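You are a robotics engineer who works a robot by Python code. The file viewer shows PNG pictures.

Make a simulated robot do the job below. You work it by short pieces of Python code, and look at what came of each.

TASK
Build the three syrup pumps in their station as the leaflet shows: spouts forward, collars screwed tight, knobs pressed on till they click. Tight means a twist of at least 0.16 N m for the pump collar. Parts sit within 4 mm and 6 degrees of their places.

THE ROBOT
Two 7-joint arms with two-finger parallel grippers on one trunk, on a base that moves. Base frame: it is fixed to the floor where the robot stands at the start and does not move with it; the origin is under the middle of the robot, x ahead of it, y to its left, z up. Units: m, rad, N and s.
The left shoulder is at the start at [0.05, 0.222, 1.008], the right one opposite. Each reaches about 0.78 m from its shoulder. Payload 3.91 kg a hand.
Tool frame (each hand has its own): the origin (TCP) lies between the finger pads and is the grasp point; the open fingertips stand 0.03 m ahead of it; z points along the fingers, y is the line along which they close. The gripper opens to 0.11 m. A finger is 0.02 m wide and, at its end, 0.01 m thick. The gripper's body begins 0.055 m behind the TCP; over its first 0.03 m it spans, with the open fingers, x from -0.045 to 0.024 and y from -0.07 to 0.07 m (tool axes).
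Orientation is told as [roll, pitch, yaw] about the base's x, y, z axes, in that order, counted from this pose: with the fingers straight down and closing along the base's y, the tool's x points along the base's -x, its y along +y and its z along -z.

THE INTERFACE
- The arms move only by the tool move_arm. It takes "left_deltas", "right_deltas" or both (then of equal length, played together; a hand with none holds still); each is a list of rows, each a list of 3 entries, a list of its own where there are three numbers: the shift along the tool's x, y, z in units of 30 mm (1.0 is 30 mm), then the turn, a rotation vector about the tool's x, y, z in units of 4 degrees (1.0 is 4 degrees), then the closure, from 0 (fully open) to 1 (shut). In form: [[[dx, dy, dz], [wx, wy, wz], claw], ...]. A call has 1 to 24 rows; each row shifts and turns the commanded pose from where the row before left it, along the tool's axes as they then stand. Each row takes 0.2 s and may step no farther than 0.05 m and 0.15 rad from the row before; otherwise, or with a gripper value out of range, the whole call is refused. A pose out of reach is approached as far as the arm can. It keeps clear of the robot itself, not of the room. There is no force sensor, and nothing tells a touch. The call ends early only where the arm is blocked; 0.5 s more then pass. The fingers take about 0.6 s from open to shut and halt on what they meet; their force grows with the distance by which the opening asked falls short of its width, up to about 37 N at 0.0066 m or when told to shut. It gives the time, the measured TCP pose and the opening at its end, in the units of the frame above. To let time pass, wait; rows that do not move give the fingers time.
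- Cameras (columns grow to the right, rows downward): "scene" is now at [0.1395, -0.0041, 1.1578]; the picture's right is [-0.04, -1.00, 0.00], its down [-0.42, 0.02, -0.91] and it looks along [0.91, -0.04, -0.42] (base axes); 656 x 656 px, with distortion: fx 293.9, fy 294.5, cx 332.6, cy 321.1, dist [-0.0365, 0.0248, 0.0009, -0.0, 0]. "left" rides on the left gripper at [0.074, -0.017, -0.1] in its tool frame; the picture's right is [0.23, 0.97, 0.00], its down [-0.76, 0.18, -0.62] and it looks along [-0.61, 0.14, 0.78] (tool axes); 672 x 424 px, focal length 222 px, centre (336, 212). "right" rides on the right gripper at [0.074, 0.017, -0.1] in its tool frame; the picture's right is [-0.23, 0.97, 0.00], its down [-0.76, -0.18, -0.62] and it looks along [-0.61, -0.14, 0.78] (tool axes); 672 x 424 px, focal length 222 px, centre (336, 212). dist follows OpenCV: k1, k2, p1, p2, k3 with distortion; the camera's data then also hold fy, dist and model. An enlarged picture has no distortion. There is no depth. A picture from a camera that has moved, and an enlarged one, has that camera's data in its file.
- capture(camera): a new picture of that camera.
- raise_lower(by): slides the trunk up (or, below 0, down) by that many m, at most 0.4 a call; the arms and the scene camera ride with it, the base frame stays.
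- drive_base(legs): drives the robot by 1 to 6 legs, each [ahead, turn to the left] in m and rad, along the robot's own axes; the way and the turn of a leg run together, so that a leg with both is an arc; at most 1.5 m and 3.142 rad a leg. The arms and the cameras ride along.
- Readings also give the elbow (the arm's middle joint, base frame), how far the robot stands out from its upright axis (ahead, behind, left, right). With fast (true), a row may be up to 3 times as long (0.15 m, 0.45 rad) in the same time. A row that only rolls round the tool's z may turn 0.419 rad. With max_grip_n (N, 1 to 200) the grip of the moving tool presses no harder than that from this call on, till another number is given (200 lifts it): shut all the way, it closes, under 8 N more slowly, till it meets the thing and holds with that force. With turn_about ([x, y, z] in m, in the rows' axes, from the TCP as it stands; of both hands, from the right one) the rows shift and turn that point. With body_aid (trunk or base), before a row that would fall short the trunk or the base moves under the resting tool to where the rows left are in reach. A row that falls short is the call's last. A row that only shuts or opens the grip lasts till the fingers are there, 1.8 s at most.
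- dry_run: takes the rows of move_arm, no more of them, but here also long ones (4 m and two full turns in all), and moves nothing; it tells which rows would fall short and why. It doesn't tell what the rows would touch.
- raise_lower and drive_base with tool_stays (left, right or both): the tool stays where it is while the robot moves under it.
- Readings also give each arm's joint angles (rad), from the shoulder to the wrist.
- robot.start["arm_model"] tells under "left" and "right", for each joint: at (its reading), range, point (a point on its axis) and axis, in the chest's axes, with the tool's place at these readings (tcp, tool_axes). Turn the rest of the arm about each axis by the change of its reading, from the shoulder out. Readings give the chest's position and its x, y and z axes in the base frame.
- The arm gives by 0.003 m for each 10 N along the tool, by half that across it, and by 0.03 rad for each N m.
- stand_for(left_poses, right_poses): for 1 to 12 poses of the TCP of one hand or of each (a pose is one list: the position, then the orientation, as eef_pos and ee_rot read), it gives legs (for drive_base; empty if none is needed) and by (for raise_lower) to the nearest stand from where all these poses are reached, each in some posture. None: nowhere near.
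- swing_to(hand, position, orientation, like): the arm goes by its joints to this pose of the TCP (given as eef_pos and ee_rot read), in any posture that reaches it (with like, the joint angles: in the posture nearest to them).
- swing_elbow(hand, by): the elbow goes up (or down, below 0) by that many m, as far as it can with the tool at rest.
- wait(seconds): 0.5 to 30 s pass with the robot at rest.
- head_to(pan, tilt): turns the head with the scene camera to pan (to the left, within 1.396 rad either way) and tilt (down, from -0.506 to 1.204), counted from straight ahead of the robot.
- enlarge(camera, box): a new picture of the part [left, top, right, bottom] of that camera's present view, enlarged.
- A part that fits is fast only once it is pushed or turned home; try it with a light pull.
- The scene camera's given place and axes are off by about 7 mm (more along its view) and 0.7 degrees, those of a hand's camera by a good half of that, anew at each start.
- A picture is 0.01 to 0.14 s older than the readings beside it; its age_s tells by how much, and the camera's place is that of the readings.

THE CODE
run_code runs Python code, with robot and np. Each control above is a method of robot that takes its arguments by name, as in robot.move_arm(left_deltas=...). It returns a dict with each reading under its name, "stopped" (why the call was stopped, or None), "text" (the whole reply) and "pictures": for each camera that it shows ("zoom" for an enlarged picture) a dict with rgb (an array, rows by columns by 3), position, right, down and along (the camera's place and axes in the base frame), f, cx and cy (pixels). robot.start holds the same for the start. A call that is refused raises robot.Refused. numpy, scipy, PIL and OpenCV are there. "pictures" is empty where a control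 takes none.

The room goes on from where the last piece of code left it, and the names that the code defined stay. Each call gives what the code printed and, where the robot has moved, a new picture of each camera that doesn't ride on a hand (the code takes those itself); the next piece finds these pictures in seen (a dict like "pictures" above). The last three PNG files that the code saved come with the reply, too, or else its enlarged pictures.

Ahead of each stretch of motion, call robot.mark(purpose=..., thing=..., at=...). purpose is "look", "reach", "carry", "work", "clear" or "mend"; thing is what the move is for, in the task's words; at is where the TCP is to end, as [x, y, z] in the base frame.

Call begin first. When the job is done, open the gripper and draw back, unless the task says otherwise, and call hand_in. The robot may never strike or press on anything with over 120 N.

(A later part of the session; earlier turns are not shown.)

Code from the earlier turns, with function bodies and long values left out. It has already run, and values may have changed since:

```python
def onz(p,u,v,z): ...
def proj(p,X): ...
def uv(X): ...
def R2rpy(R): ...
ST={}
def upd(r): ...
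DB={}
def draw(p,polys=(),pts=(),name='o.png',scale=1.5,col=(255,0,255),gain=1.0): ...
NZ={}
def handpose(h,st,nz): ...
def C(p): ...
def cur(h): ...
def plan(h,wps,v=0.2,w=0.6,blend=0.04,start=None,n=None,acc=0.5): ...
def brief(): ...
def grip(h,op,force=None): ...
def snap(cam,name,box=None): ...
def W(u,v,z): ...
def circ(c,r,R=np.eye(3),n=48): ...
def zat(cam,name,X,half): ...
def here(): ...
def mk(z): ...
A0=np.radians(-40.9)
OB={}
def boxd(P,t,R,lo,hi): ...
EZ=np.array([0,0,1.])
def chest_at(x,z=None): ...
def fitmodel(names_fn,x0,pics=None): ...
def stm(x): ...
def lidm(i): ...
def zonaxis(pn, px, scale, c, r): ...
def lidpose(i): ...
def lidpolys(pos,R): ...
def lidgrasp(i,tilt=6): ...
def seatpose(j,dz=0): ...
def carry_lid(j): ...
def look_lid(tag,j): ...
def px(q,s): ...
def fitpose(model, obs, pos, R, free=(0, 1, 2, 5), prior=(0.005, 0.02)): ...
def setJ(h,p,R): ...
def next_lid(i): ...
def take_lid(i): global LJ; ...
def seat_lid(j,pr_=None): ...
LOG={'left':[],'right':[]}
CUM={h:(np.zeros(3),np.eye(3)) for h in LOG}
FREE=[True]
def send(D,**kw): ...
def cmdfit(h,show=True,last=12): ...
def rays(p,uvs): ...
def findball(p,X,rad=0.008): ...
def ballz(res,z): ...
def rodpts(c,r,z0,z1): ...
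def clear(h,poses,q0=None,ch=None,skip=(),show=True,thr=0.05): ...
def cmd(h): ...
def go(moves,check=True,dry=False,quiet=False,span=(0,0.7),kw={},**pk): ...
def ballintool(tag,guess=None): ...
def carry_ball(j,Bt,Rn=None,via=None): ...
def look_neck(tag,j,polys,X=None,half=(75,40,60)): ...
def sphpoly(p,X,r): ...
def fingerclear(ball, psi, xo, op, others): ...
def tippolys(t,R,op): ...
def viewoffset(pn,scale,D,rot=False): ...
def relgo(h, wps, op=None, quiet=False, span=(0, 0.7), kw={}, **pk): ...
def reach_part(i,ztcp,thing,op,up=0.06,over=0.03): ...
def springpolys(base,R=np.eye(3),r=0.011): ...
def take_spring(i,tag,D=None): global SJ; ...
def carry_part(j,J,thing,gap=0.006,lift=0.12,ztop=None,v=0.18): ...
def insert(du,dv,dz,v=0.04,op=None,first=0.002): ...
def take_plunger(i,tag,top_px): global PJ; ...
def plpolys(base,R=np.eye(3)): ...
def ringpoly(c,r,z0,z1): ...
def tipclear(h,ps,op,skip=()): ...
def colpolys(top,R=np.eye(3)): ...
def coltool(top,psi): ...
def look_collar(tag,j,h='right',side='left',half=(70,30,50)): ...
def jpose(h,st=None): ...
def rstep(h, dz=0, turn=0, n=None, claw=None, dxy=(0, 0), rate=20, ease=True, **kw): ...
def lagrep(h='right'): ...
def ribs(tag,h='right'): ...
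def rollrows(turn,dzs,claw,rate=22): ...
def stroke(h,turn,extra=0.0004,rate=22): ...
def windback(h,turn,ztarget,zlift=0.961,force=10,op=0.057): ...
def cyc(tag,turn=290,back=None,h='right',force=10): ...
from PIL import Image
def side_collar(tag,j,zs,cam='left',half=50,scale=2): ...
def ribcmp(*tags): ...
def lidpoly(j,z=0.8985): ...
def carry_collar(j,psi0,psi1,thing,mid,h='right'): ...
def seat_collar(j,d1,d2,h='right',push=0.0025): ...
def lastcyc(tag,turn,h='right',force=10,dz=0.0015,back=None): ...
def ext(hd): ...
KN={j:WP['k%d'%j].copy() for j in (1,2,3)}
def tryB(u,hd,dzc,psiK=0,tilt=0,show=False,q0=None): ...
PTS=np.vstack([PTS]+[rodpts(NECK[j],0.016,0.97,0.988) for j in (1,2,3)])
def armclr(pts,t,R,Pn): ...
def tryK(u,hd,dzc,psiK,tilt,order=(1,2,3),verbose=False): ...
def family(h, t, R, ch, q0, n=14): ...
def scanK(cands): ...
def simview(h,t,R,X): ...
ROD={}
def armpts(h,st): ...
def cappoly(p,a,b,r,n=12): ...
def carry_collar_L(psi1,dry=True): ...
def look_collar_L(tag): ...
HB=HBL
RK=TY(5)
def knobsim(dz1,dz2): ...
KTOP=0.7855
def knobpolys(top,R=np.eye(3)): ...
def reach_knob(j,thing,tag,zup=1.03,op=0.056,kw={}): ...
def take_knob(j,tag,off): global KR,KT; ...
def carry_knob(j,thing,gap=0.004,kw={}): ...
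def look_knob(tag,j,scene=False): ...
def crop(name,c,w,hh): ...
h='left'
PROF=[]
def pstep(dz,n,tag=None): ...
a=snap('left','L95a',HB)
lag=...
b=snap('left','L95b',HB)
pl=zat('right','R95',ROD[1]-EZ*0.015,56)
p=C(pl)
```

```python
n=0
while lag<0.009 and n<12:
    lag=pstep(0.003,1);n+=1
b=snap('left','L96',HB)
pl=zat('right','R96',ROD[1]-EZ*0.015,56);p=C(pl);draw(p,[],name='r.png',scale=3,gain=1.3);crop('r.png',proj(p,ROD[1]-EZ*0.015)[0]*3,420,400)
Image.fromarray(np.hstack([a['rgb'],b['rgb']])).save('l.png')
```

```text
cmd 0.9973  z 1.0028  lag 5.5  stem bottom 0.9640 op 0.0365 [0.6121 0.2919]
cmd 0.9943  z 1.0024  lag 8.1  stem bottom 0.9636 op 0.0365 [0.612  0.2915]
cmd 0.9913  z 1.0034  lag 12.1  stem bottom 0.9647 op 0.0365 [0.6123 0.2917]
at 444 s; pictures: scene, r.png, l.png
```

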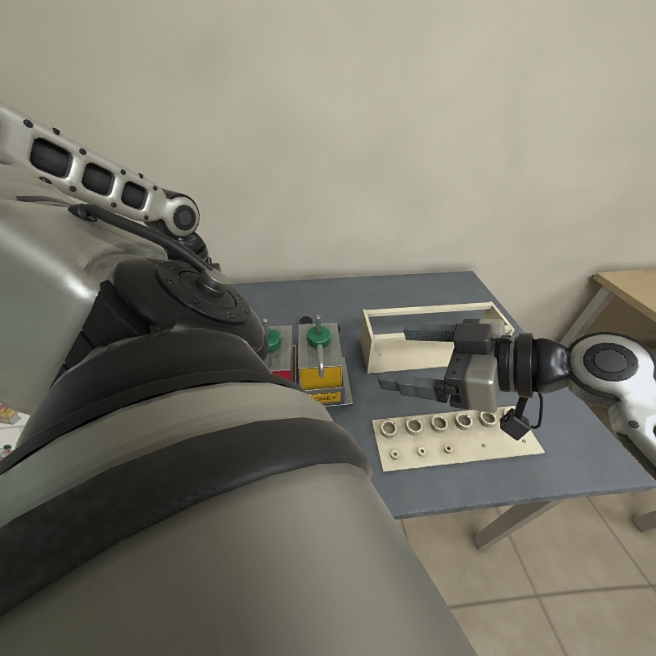

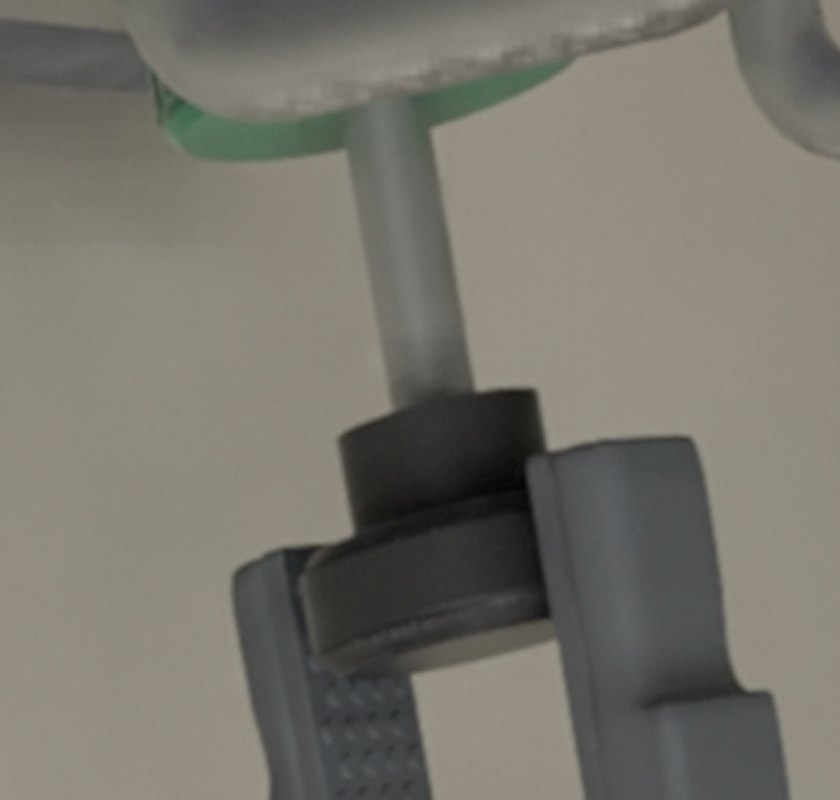

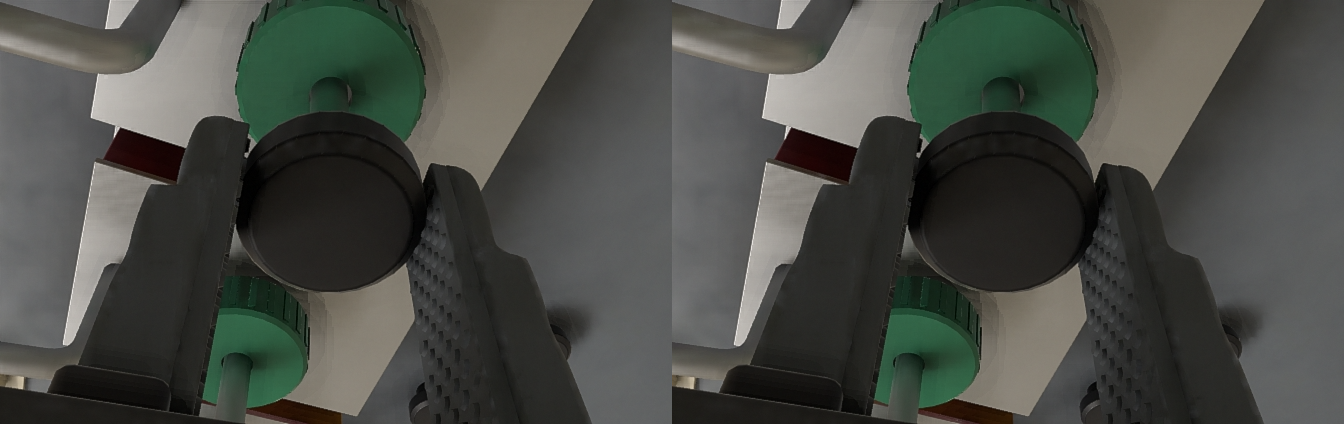

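```python
lag=pstep(-0.011,3)
print([(n,DB[n]['cam'],int(DB[n]['f']),DB[n]['st']['t']) for n in DB if DB[n]['st']['t']<40])
import os;print(sorted([f for f in os.listdir('.') if f.endswith('.png')])[:60])
```

```text
cmd 1.0023  z 1.0024  lag 0.1  stem bottom 0.9637 op 0.0365 [0.6121 0.2917]
[('S3', 'scene', 293, 25.4), ('S3a', 'scene', 1368, 25.4), ('S3b', 'scene', 1150, 25.4), ('L3', 'left', 222, 25.4), ('L3f', 'left', 414, 25.4), ('R3f', 'right', 414, 25.4), ('S3f', 'scene', 1117, 25.4), ('P0', 'scene', 293, 0.0), ('Z5', 'scene', 1196, 6.7), ('LZ', 'left', 336, 6.7), ('Z4', 'scene', 1728, 6.7), ('Z3', 'scene', 910, 6.7), ('PL', 'left', 222, 0.0), ('R1', 'right', 222, 6.7), ('R4', 'right', 222, 28.1), ('R4a', 'right', 466, 28.1), ('R5', 'right', 222, 31.3), ('L6', 'left', 222, 37.9), ('L6a_full', 'left', 222, 37.9), ('L6a', 'left', 1058, 37.9), ('L6b', 'left', 414, 37.9)]
['L67.png', 'L70.png', 'L71.png', 'L76.png', 'L78.png', 'L79.png', 'l.png', 'l0.png', 'l2.png', 'leaf.png', 'left.png', 'o.png', 'r.png', 'r0.png', 'r2.png', 'ribs.png', 'right.png', 'z0.png', 'z1.png', 'z2.png', 'z3.png']
at 445 s; pictures: scene
```

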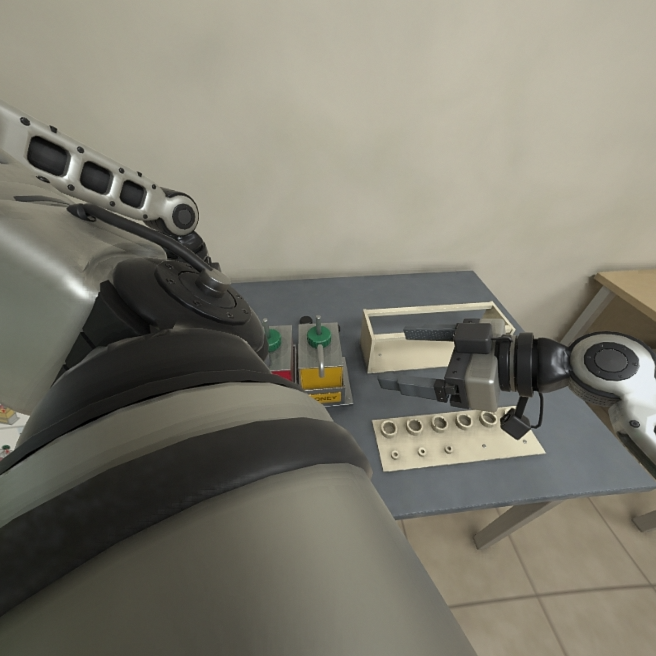

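View leaf.png

```text
The path leaf.png is not an absolute path, it should start with `/`. Maybe you meant /leaf.png?
```

```python
print(os.getcwd())
Image.open('leaf.png').save('z3.png')
for n,o in (('Z4','z0.png'),('Z3','z1.png')): Image.fromarray(DB[n]['rgb']).resize((1000,1000),Image.BICUBIC).save(o)
```

```text
/workdir/runs/start0
at 445 s; pictures: z3.png, z0.png, z1.png
```

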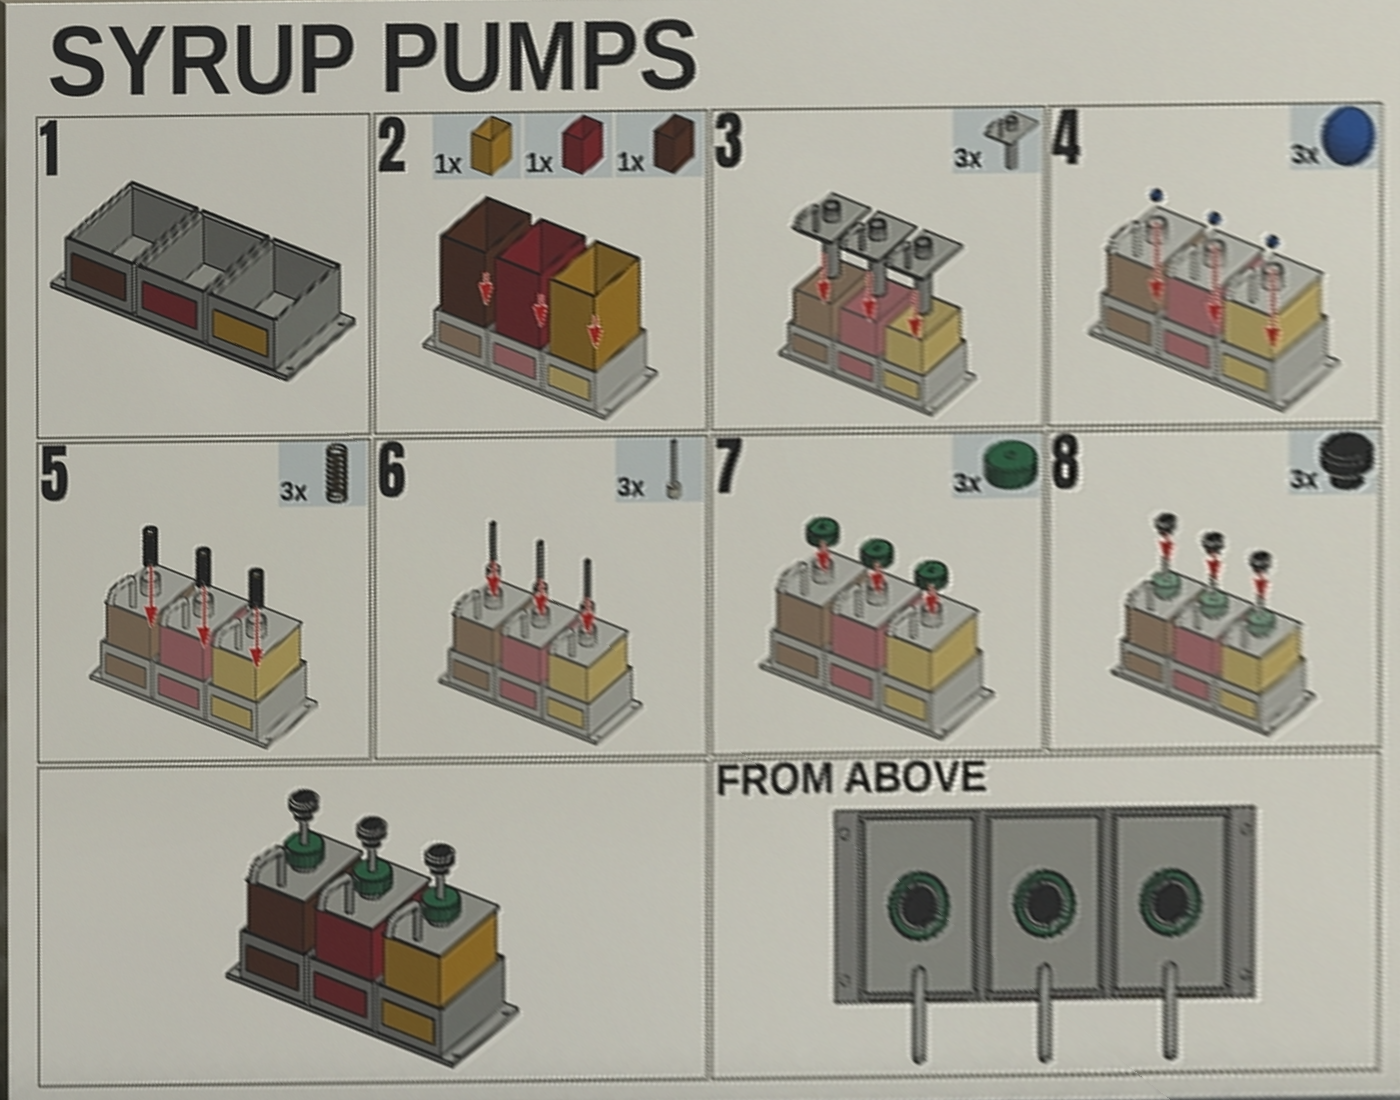

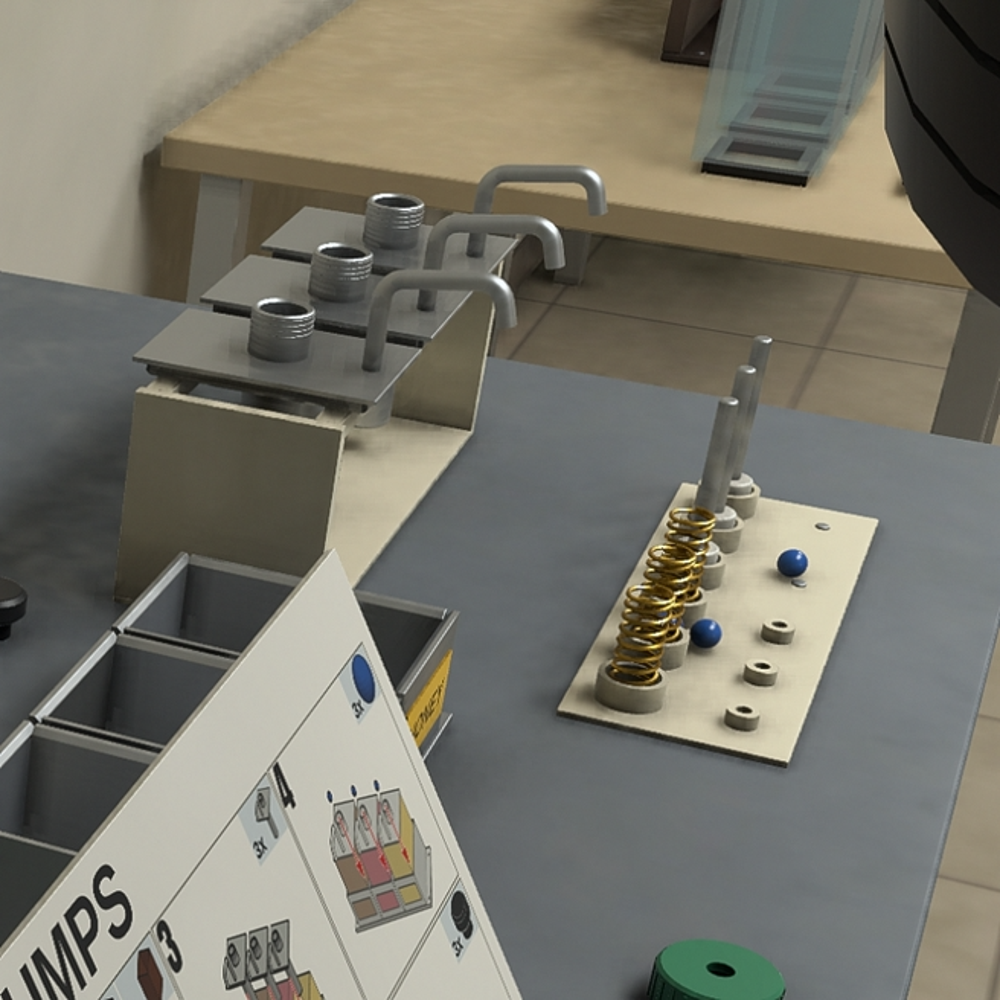

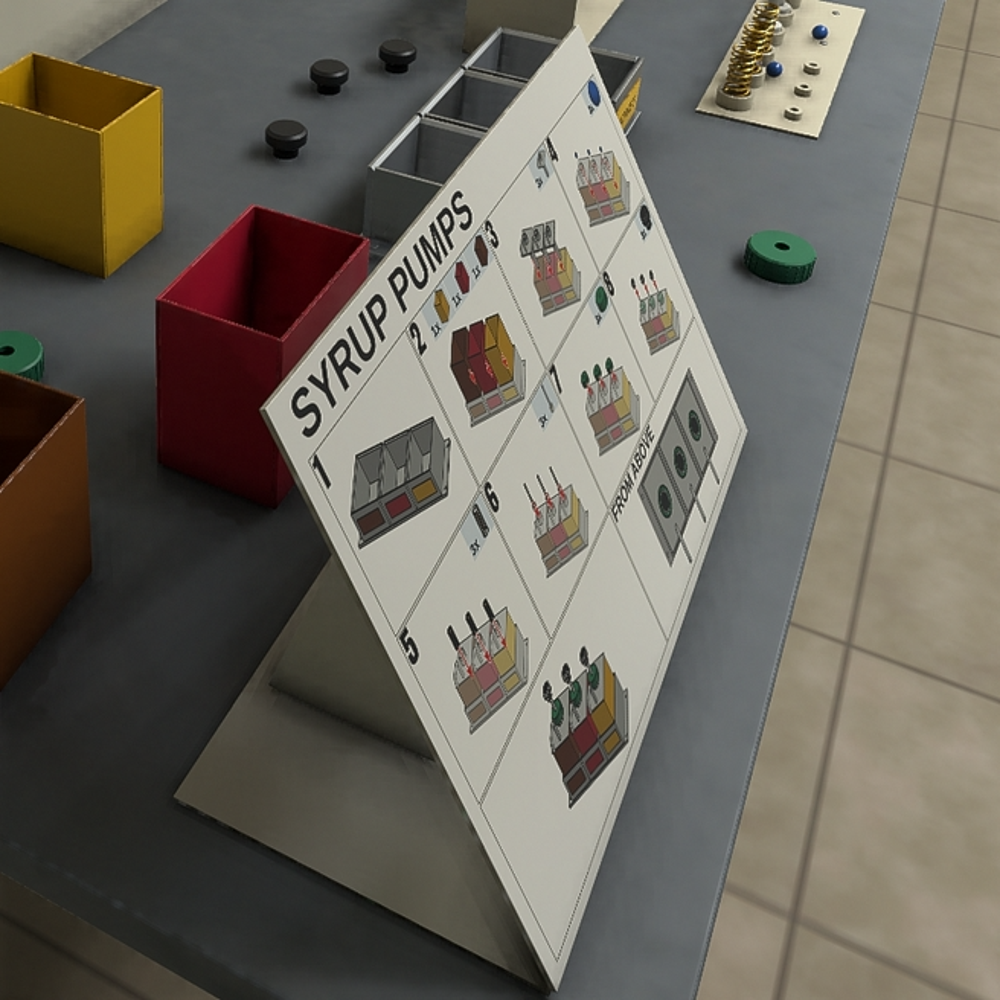

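```python
im=Image.open('leaf.png');print(im.size)
im.crop((210,770,540,1080)).resize((1320,1240),Image.BICUBIC).save('z3.png')
cands=[]
Xp=W(0.18,0.075,0.80)
for n,p in DB.items():
    try:
        q=C(p);d=(Xp-q['position']);z=d@q['along']
        if z<0.05: continue
        uv_=proj(q,Xp)[0];H,Wd=p['rgb'].shape[:2]
        if 0<uv_[0]<Wd and 0<uv_[1]<H and uv(q['position'])[1]<0.1: cands.append((round(q['f']/z),n,uv(q['position']).round(2).tolist(),uv_.round().tolist()))
    except Exception as e: pass
print(sorted(cands,reverse=True)[:12])
```

```text
(1400, 1100)
[(1314, 'Z3', [-0.33, 0.02, 1.37], [387.0, 455.0]), (537, 'P0', [-0.34, 0.03, 1.16], [483.0, 395.0]), (381, 'R86_full', [1.03, 0.01, 1.03], [505.0, 26.0]), (380, 'R95_full', [1.03, 0.01, 1.03], [505.0, 26.0]), (380, 'R94_full', [1.03, 0.01, 1.03], [505.0, 26.0]), (380, 'R93_full', [1.03, 0.01, 1.03], [505.0, 26.0]), (380, 'R92_full', [1.03, 0.01, 1.03], [504.0, 26.0]), (380, 'R91_full', [1.03, 0.01, 1.03], [505.0, 26.0]), (380, 'R89_full', [1.03, 0.01, 1.03], [505.0, 26.0]), (380, 'R88_full', [1.03, 0.01, 1.03], [504.0, 26.0]), (380, 'R87_full', [1.03, 0.01, 1.03], [504.0, 26.0]), (380, 'R85_full', [1.03, 0.01, 1.03], [505.0, 26.0])]
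at 445 s; pictures: z3.png
```

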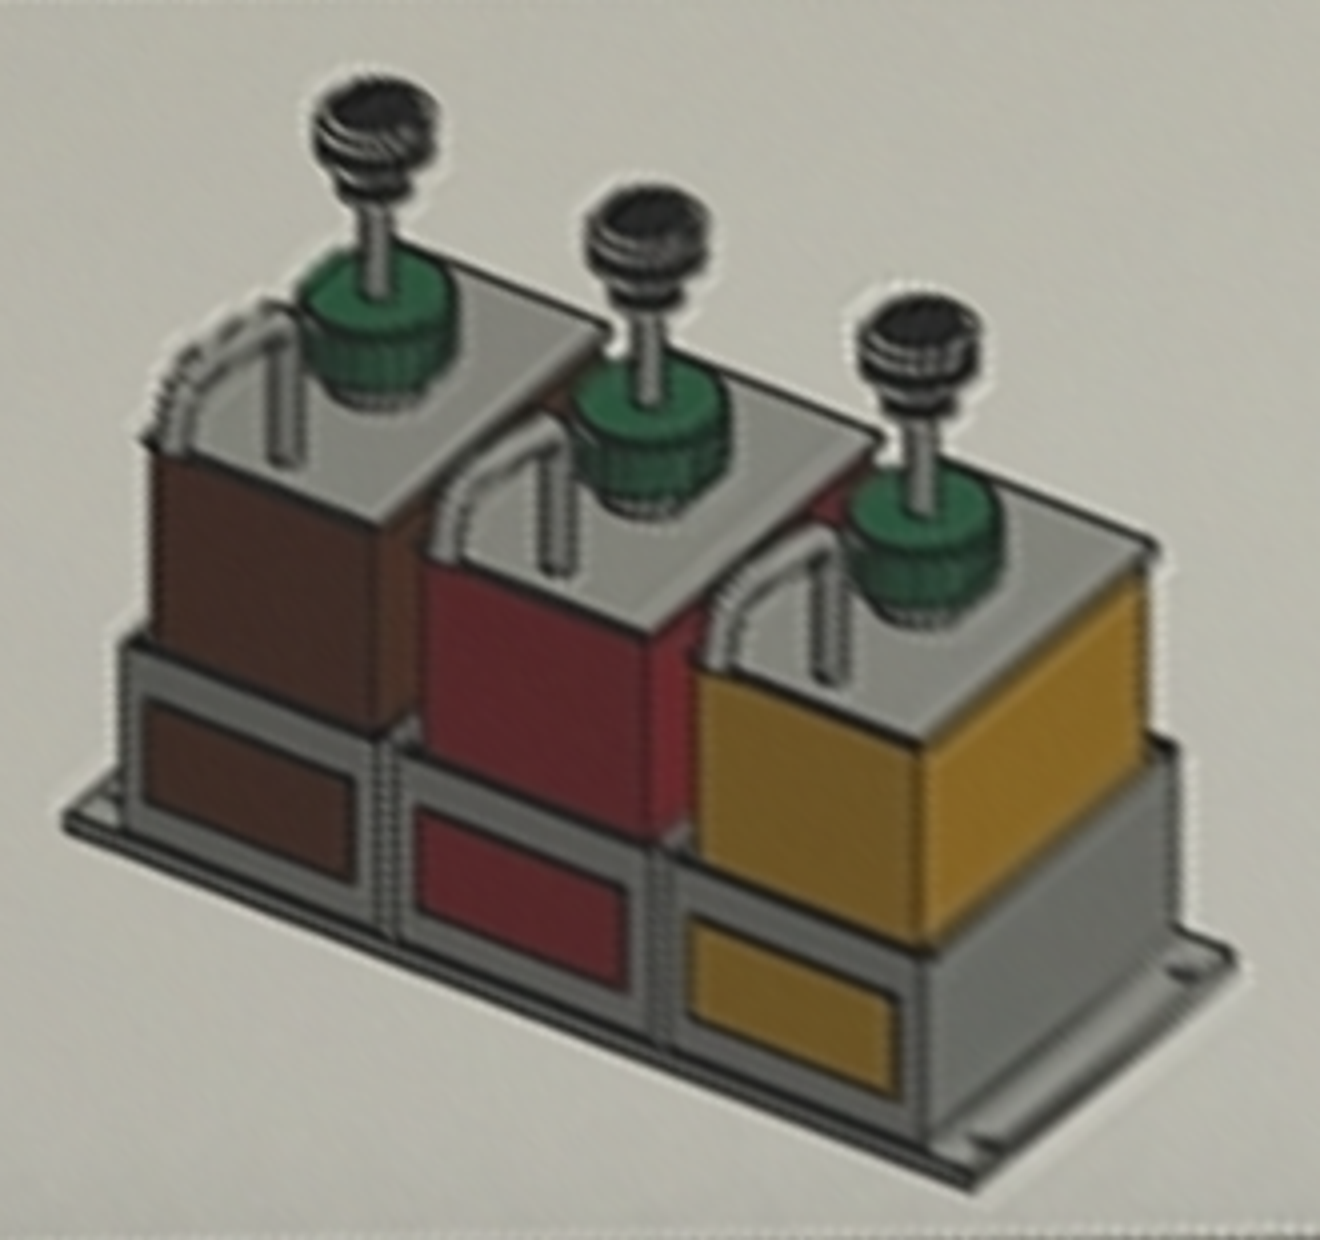

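```python
RB=None
def sideview(tag,j,name,z=-0.012,w=330,hh=400):
    X=ROD[j]+EZ*z
    if (j,'box') not in SV_:
        q=proj(C(snap('right','tmp'+tag)),X)[0];SV_[(j,'box')]=[int(q[0]-56),int(q[1]-35),int(q[0]+56),int(q[1]+36)]
    p=snap('right',tag,SV_[(j,'box')]);im=Image.fromarray(np.clip(p['rgb']*1.35,0,255).astype('uint8')).crop((196,0,476,424)).resize((560,848),Image.BICUBIC)
    return im
SV_={}
def sbs(ims,name):
    Wd=sum(i.width for i in ims);o=Image.new('RGB',(Wd,ims[0].height));x=0
    for i in ims: o.paste(i,(x,0));x+=i.width
    o.save(name)
robot.mark(purpose='work',thing='light pull on the knob of the maple pump',at=list(map(float,cur('left')[0]+EZ*0.005)))
i0=sideview('R97a',1,None,z=-0.022);a=snap('left','L97a',HB)
lag=pstep(-0.005,2)
i1=sideview('R97b',1,None);b=snap('left','L97b',HB)
sbs([i0,i1],'r.png');Image.fromarray(np.hstack([a['rgb'],b['rgb']])).save('l.png')
```

```text
cmd 1.0073  z 1.0078  lag 0.5  stem bottom 0.9690 op 0.0365 [0.6117 0.2926]
at 446 s; pictures: scene, r.png, l.png
```

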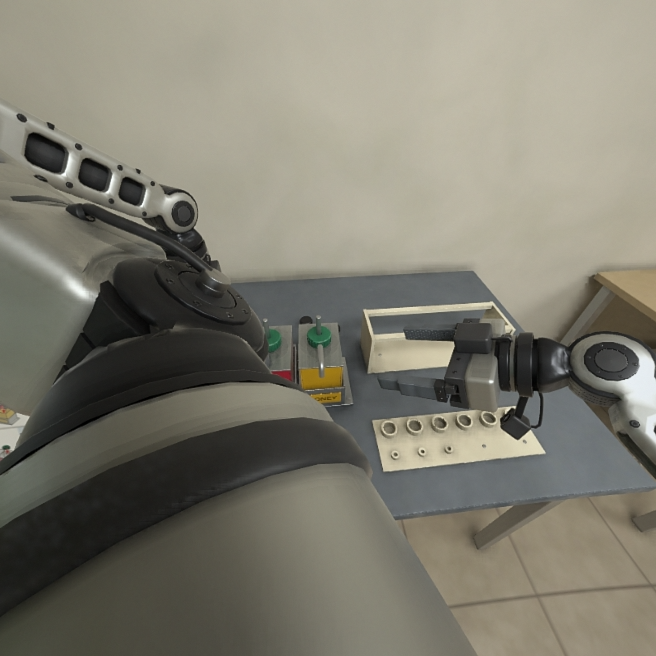

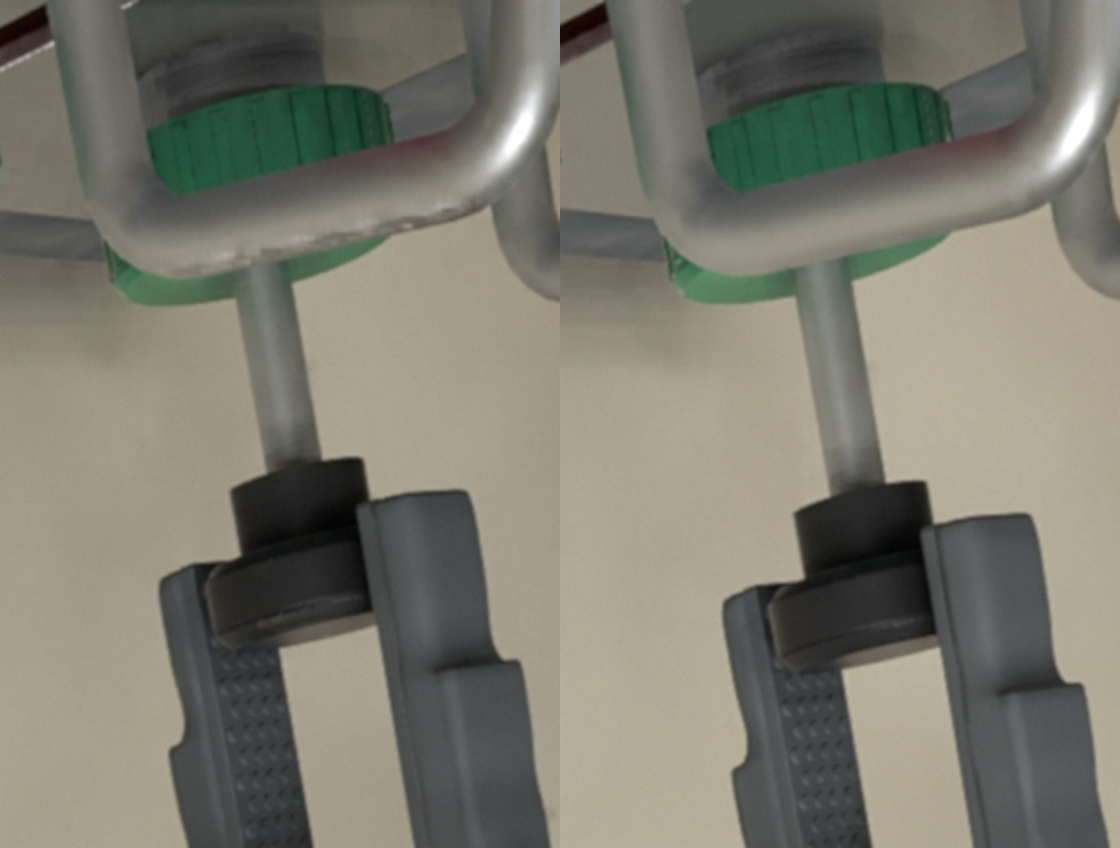

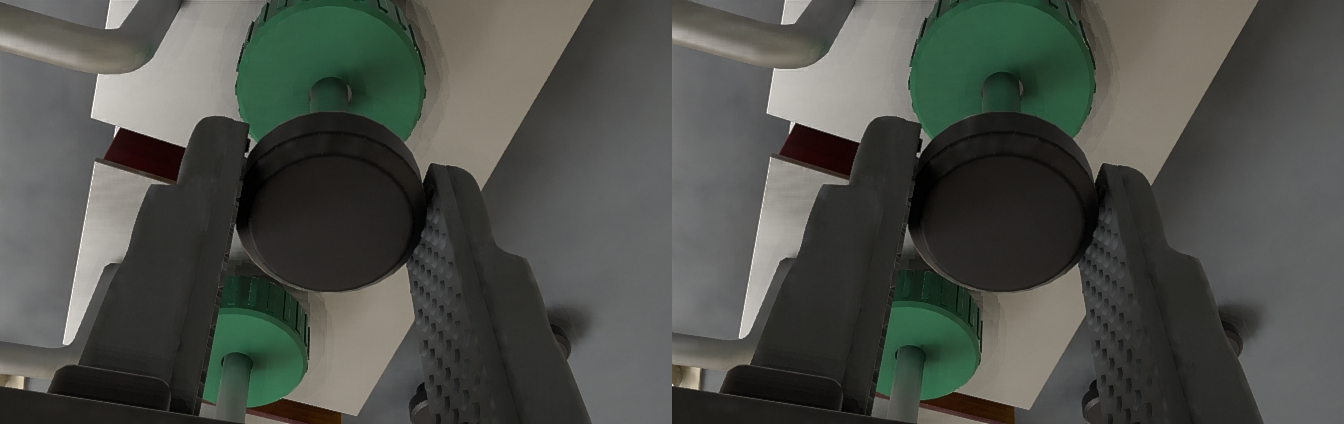

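```python
lag=pstep(-0.0105,3)
i2=sideview('R97c',1,None);b=snap('left','L97c',HB)
sbs([i1,i2],'r.png');Image.fromarray(np.hstack([a['rgb'],b['rgb']])).save('l.png')
```

```text
cmd 1.0178  z 1.0175  lag -0.3  stem bottom 0.9788 op 0.0365 [0.6121 0.2929]
at 446 s; pictures: scene, r.png, l.png
```

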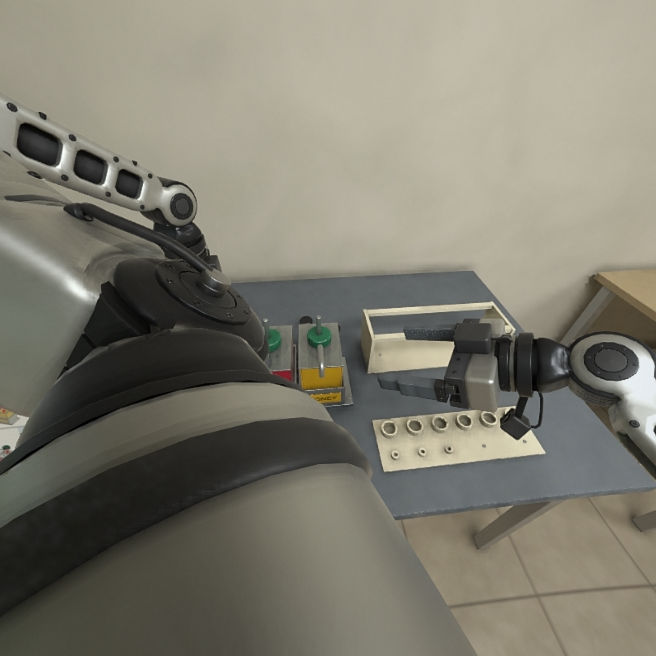

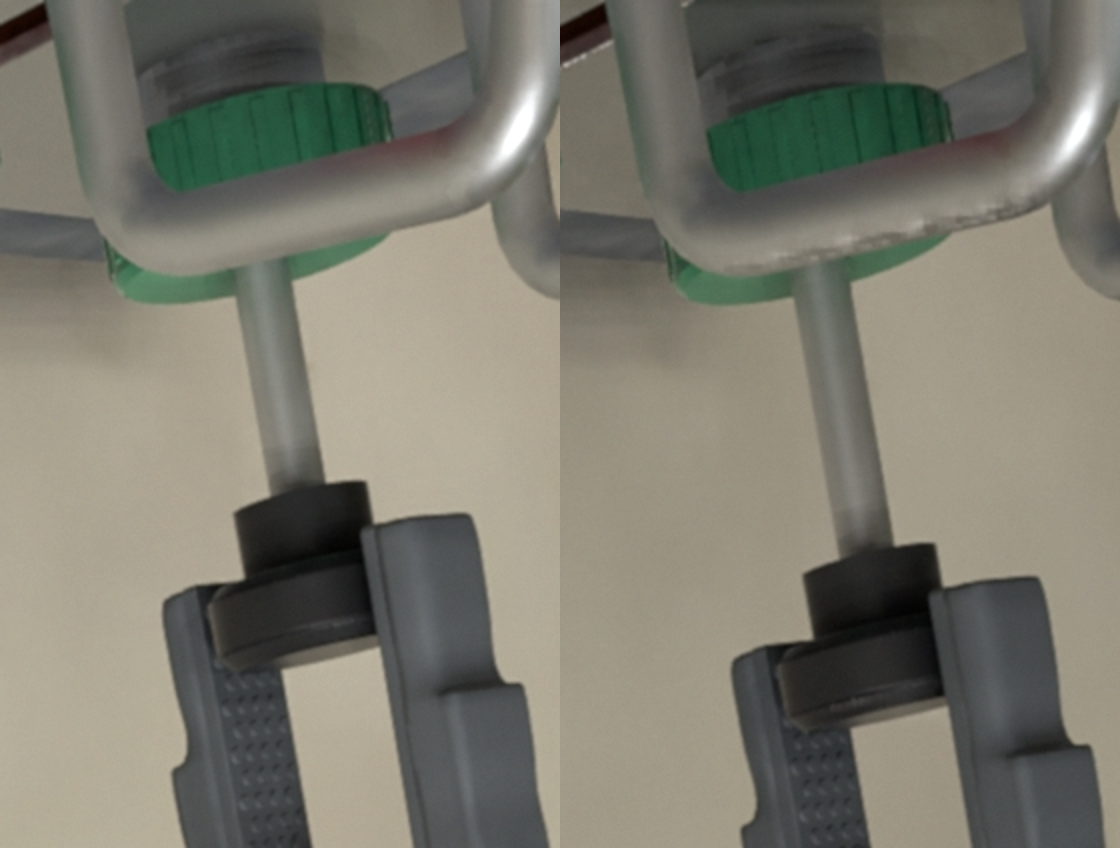

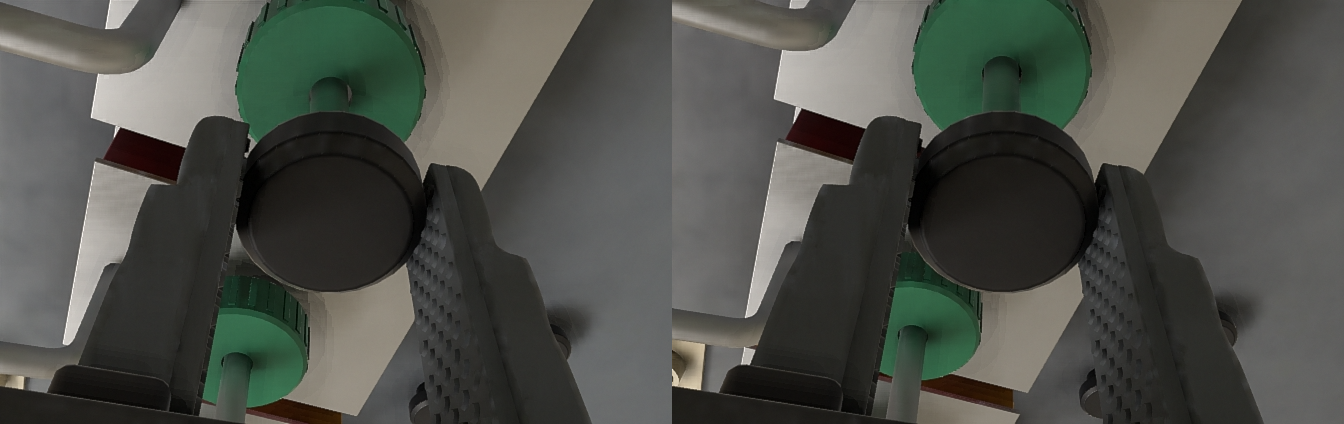

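```python
h='left'
lag=pstep(0.0148,4)
robot.mark(purpose='clear',thing='knob of the maple pump',at=list(map(float,cur(h)[0]+EZ*0.035)))
FREE[0]=True
grip(h,0.056)
i3=sideview('R98',1,None)
OB['knob1']=rodpts(ROD[1],0.019,0.975,0.99)
t0,R0_=cmd(h);gk=KN[2].copy();gk[2]=0.80
robot.mark(purpose='reach',thing='black knob for the berry pump',at=gk.tolist())
wps=[(t0*[1,1,0]+EZ*1.045,None),((gk*0.6+t0*0.4)*[1,1,0]+EZ*1.03,RK),(gk*[1,1,0]+EZ*0.94,RK),(gk+EZ*0.075,RK)]
ps=plan(h,wps,blend=0.02,start=(t0,R0_));q=clear(h,ps);tc=tipclear(h,ps[2:],0.056);print(tc)
clear(h,[(gk+EZ*0.035,RK),(gk+EZ*0.02,RK),(gk,RK)],q0=q,ch=chest_at(here(),ST['chest position'][2]-0.04))
assert tc[0]>0.004
r=go({h:(wps,None)},blend=0.02)
i4=sideview('R98b',1,None);sbs([i0,i3,i4],'r.png');print(ST['chest position'],ST['trunk travel left (down, up)'])
```

```text
cmd 1.0030  z 1.0024  lag -0.6  stem bottom 0.9636 op 0.0365 [0.6124 0.292 ]
left opening 0.0564
left N 13 maxerr 0.0 q [ 0.64  1.28 -0.9   0.76  1.58 -1.24 -0.93] margin [1.75 0.08 0.99 0.46 0.87 0.66 2.07] elbow [0.67  0.257 1.158] {}
(0.0167, 'knob1', 0)
left N 2 maxerr 0.0 q [ 0.68  1.16 -0.9   0.56  1.55 -1.2  -1.03] margin [1.82 1.35 1.66 0.53 1.3  0.77 1.97] elbow [0.696 0.25  1.093] {'rod2': (0.04, 'fore', 2)}
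left uvz [0.7942 0.4987 0.8748] rpy [0.01 0.1  5.  ] op 0.0564 elbow [0.669 0.255 1.159] q [0.611, 1.285, -0.857, 0.773, 1.564, -1.248, -0.927] t 451.2
[0.7808, -0.9293, 1.2304] [-0.472, 0.011]
at 451 s; pictures: scene, r.png
```

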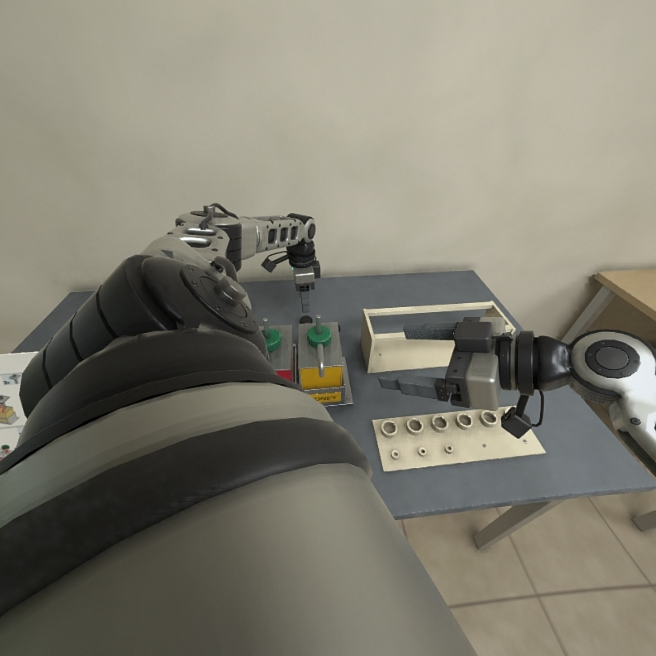

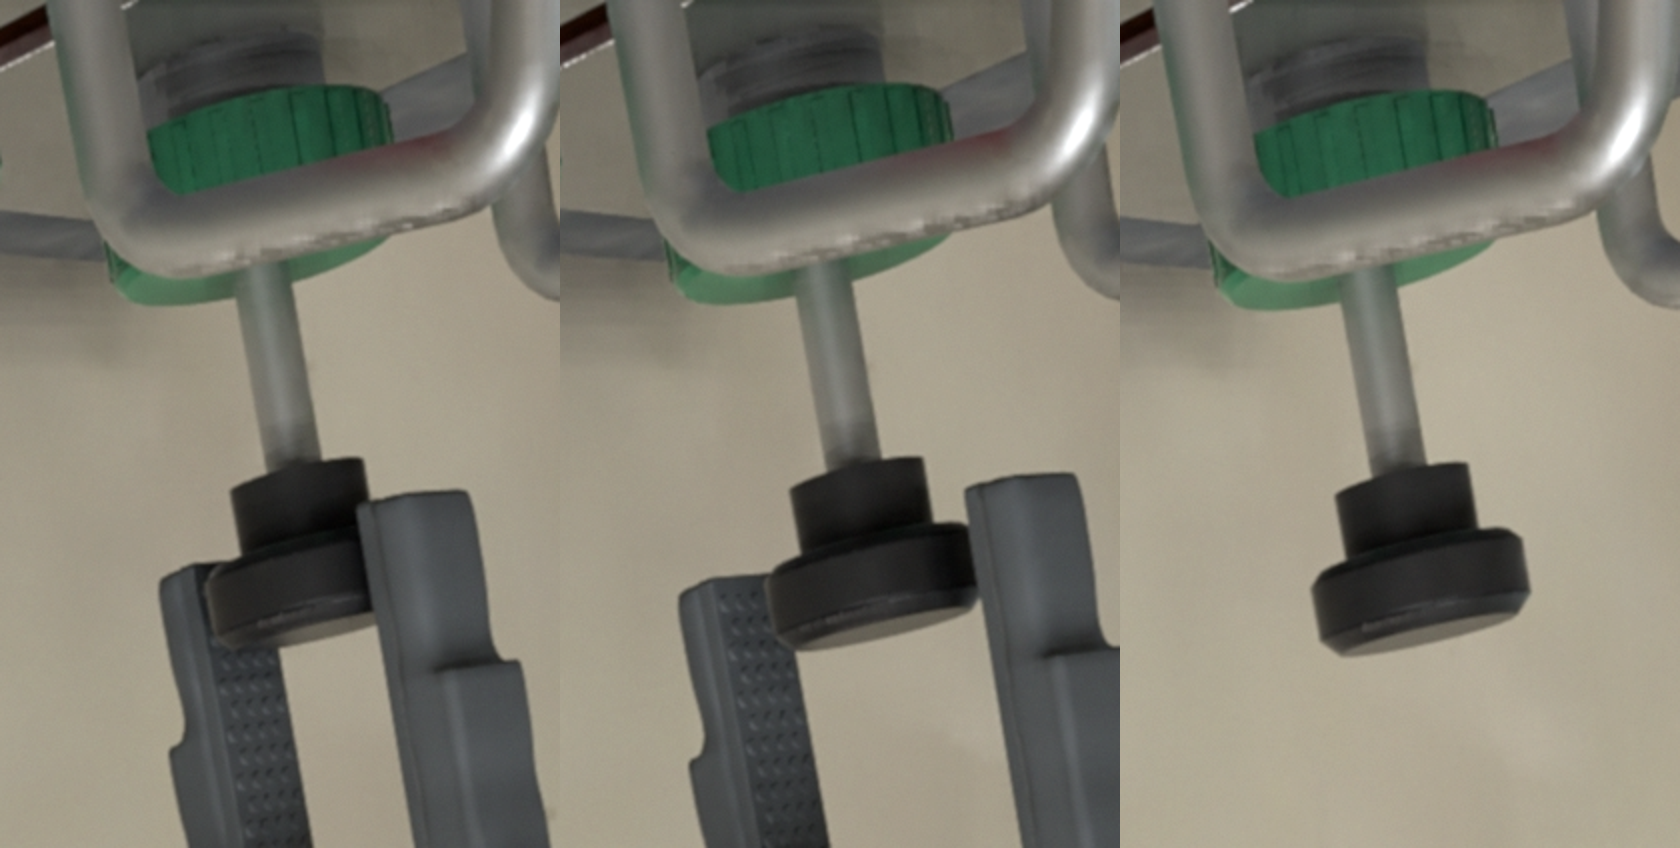

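```python
r=upd(robot.raise_lower(by=-0.04,tool_stays='right'));print(r['stopped']);brief()
for hh in ('left','right'): LOG[hh]=[];CUM[hh]=(np.zeros(3),np.eye(3))
kt=KN[2].copy();kt[2]=KTOP
p=zat('left','L99',kt,100);draw(C(p),knobpolys(kt),name='l.png',scale=2,gain=1.6)
pts=armpts('left',ST);print('arm clearance',armclr(pts,*cur('left'),PTS));clear('left',plan('left',[(gk,RK)],v=0.06))
o=robot.dry_run(left_deltas=[[[0,0,0.6],[0,0,0],0.5]]*2);print(o['text'])
```

```text
None
left [ 1.2976 -0.3829  0.8357] uv [0.7939 0.4987] rpy [  0.07   0.09 -35.9 ] op 0.0564 elbow [0.671 0.254 1.121] q [0.618, 1.285, -0.874, 0.77, 1.573, -1.241, -0.929]
right [ 1.1464 -0.7787  1.0617] uv [0.9388 0.1005] rpy [  0.21 -66.   104.15] op 0.0904 elbow [ 1.128 -0.28   1.08 ] q [1.173, -0.113, -1.283, 1.374, 1.957, -0.974, -0.929]
t 452.4 chest [0.7807, -0.9279, 1.1919] stopped None
arm clearance 0.054014918915139334
left N 6 maxerr 0.0 q [ 0.64  1.17 -0.88  0.61  1.55 -1.2  -1.  ] margin [1.77 1.29 1.68 0.57 1.29 0.77 2.  ] elbow [0.69  0.253 1.096] {'rod2': (0.042, 'fore', 6)}
every row is in reach
at 452 s; pictures: scene, l.png
```

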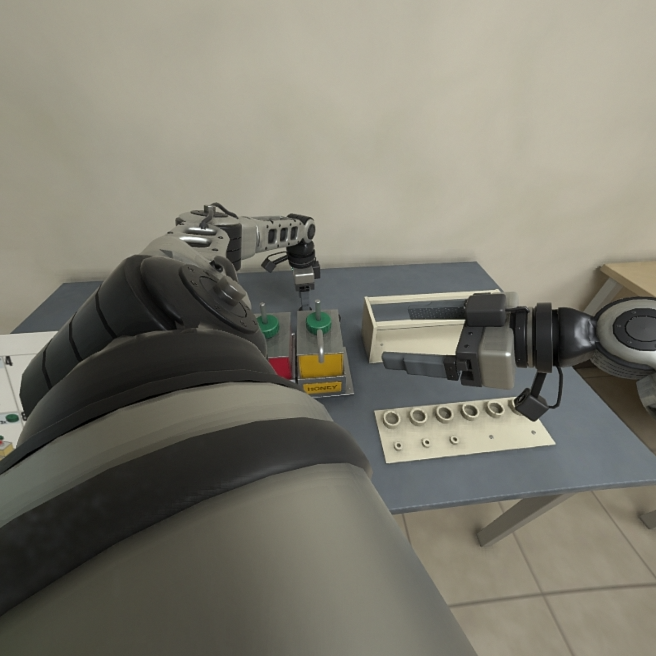

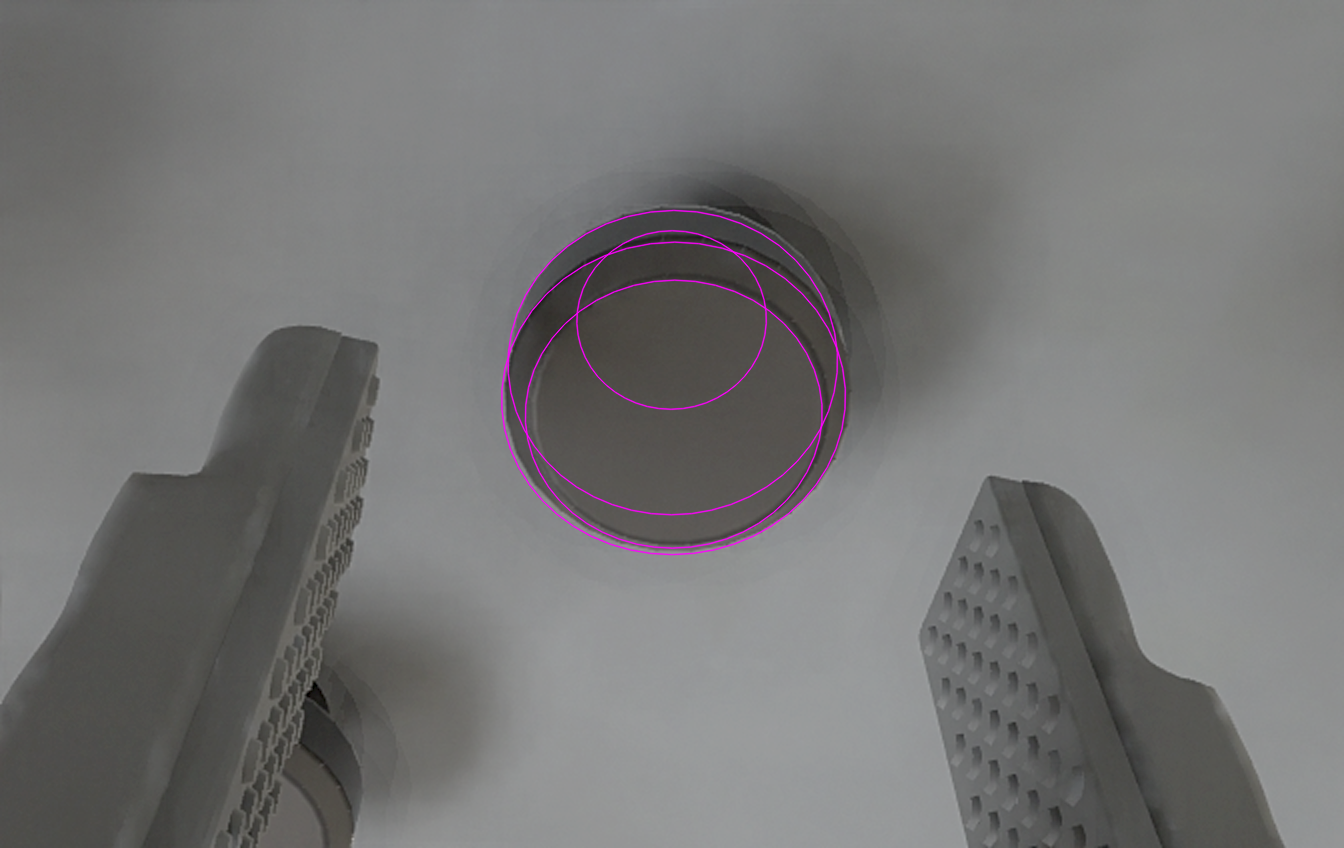

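```python
take_knob(2,'L99',(4,-5))
import shutil;shutil.copy('l.png','l0.png')
assert 0.034<ST['left_opening']<0.039
carry_knob(2,'black knob for the berry pump')
look_knob('100',2,scene=True)
```

```text
knob top [0.7953 0.5001 0.7855]
left uvz [0.7957 0.4995 0.7997] rpy [-0.09  0.1   5.03] op 0.0485 lag [0. 0. 0.] q [0.635, 1.173, -0.873, 0.606, 1.545, -1.201, -1.007] t 454.3
left opening 0.0361
knob in tool [0.0006 0.0008 0.0138] hand [0.796  0.4994 0.7993] [0.005  0.148  4.9574]
left N 14 maxerr 0.0 q [ 0.79  2.3  -1.18  2.12  1.9  -1.12 -0.48] margin [1.76 0.25 1.38 0.39 0.92 0.62 2.02] elbow [0.508 0.136 1.329] {'rod2': (0.046, 'fore', 1)}
part clearance (0.0196, 'rod2', 11)
left uvz [0.7167 0.2945 1.0195] rpy [-0.1  -0.27  4.97] op 0.0361 elbow [0.51  0.133 1.329] q [0.799, 2.309, -1.196, 2.112, 1.901, -1.126, -0.497] t 458.4
stem bottom [0.717  0.2942 0.9802] d [-1.5  1.4  4.4] psi [-0.08 -0.27  4.97]
at 458 s; pictures: scene, l.png, r.png, z1.png
```

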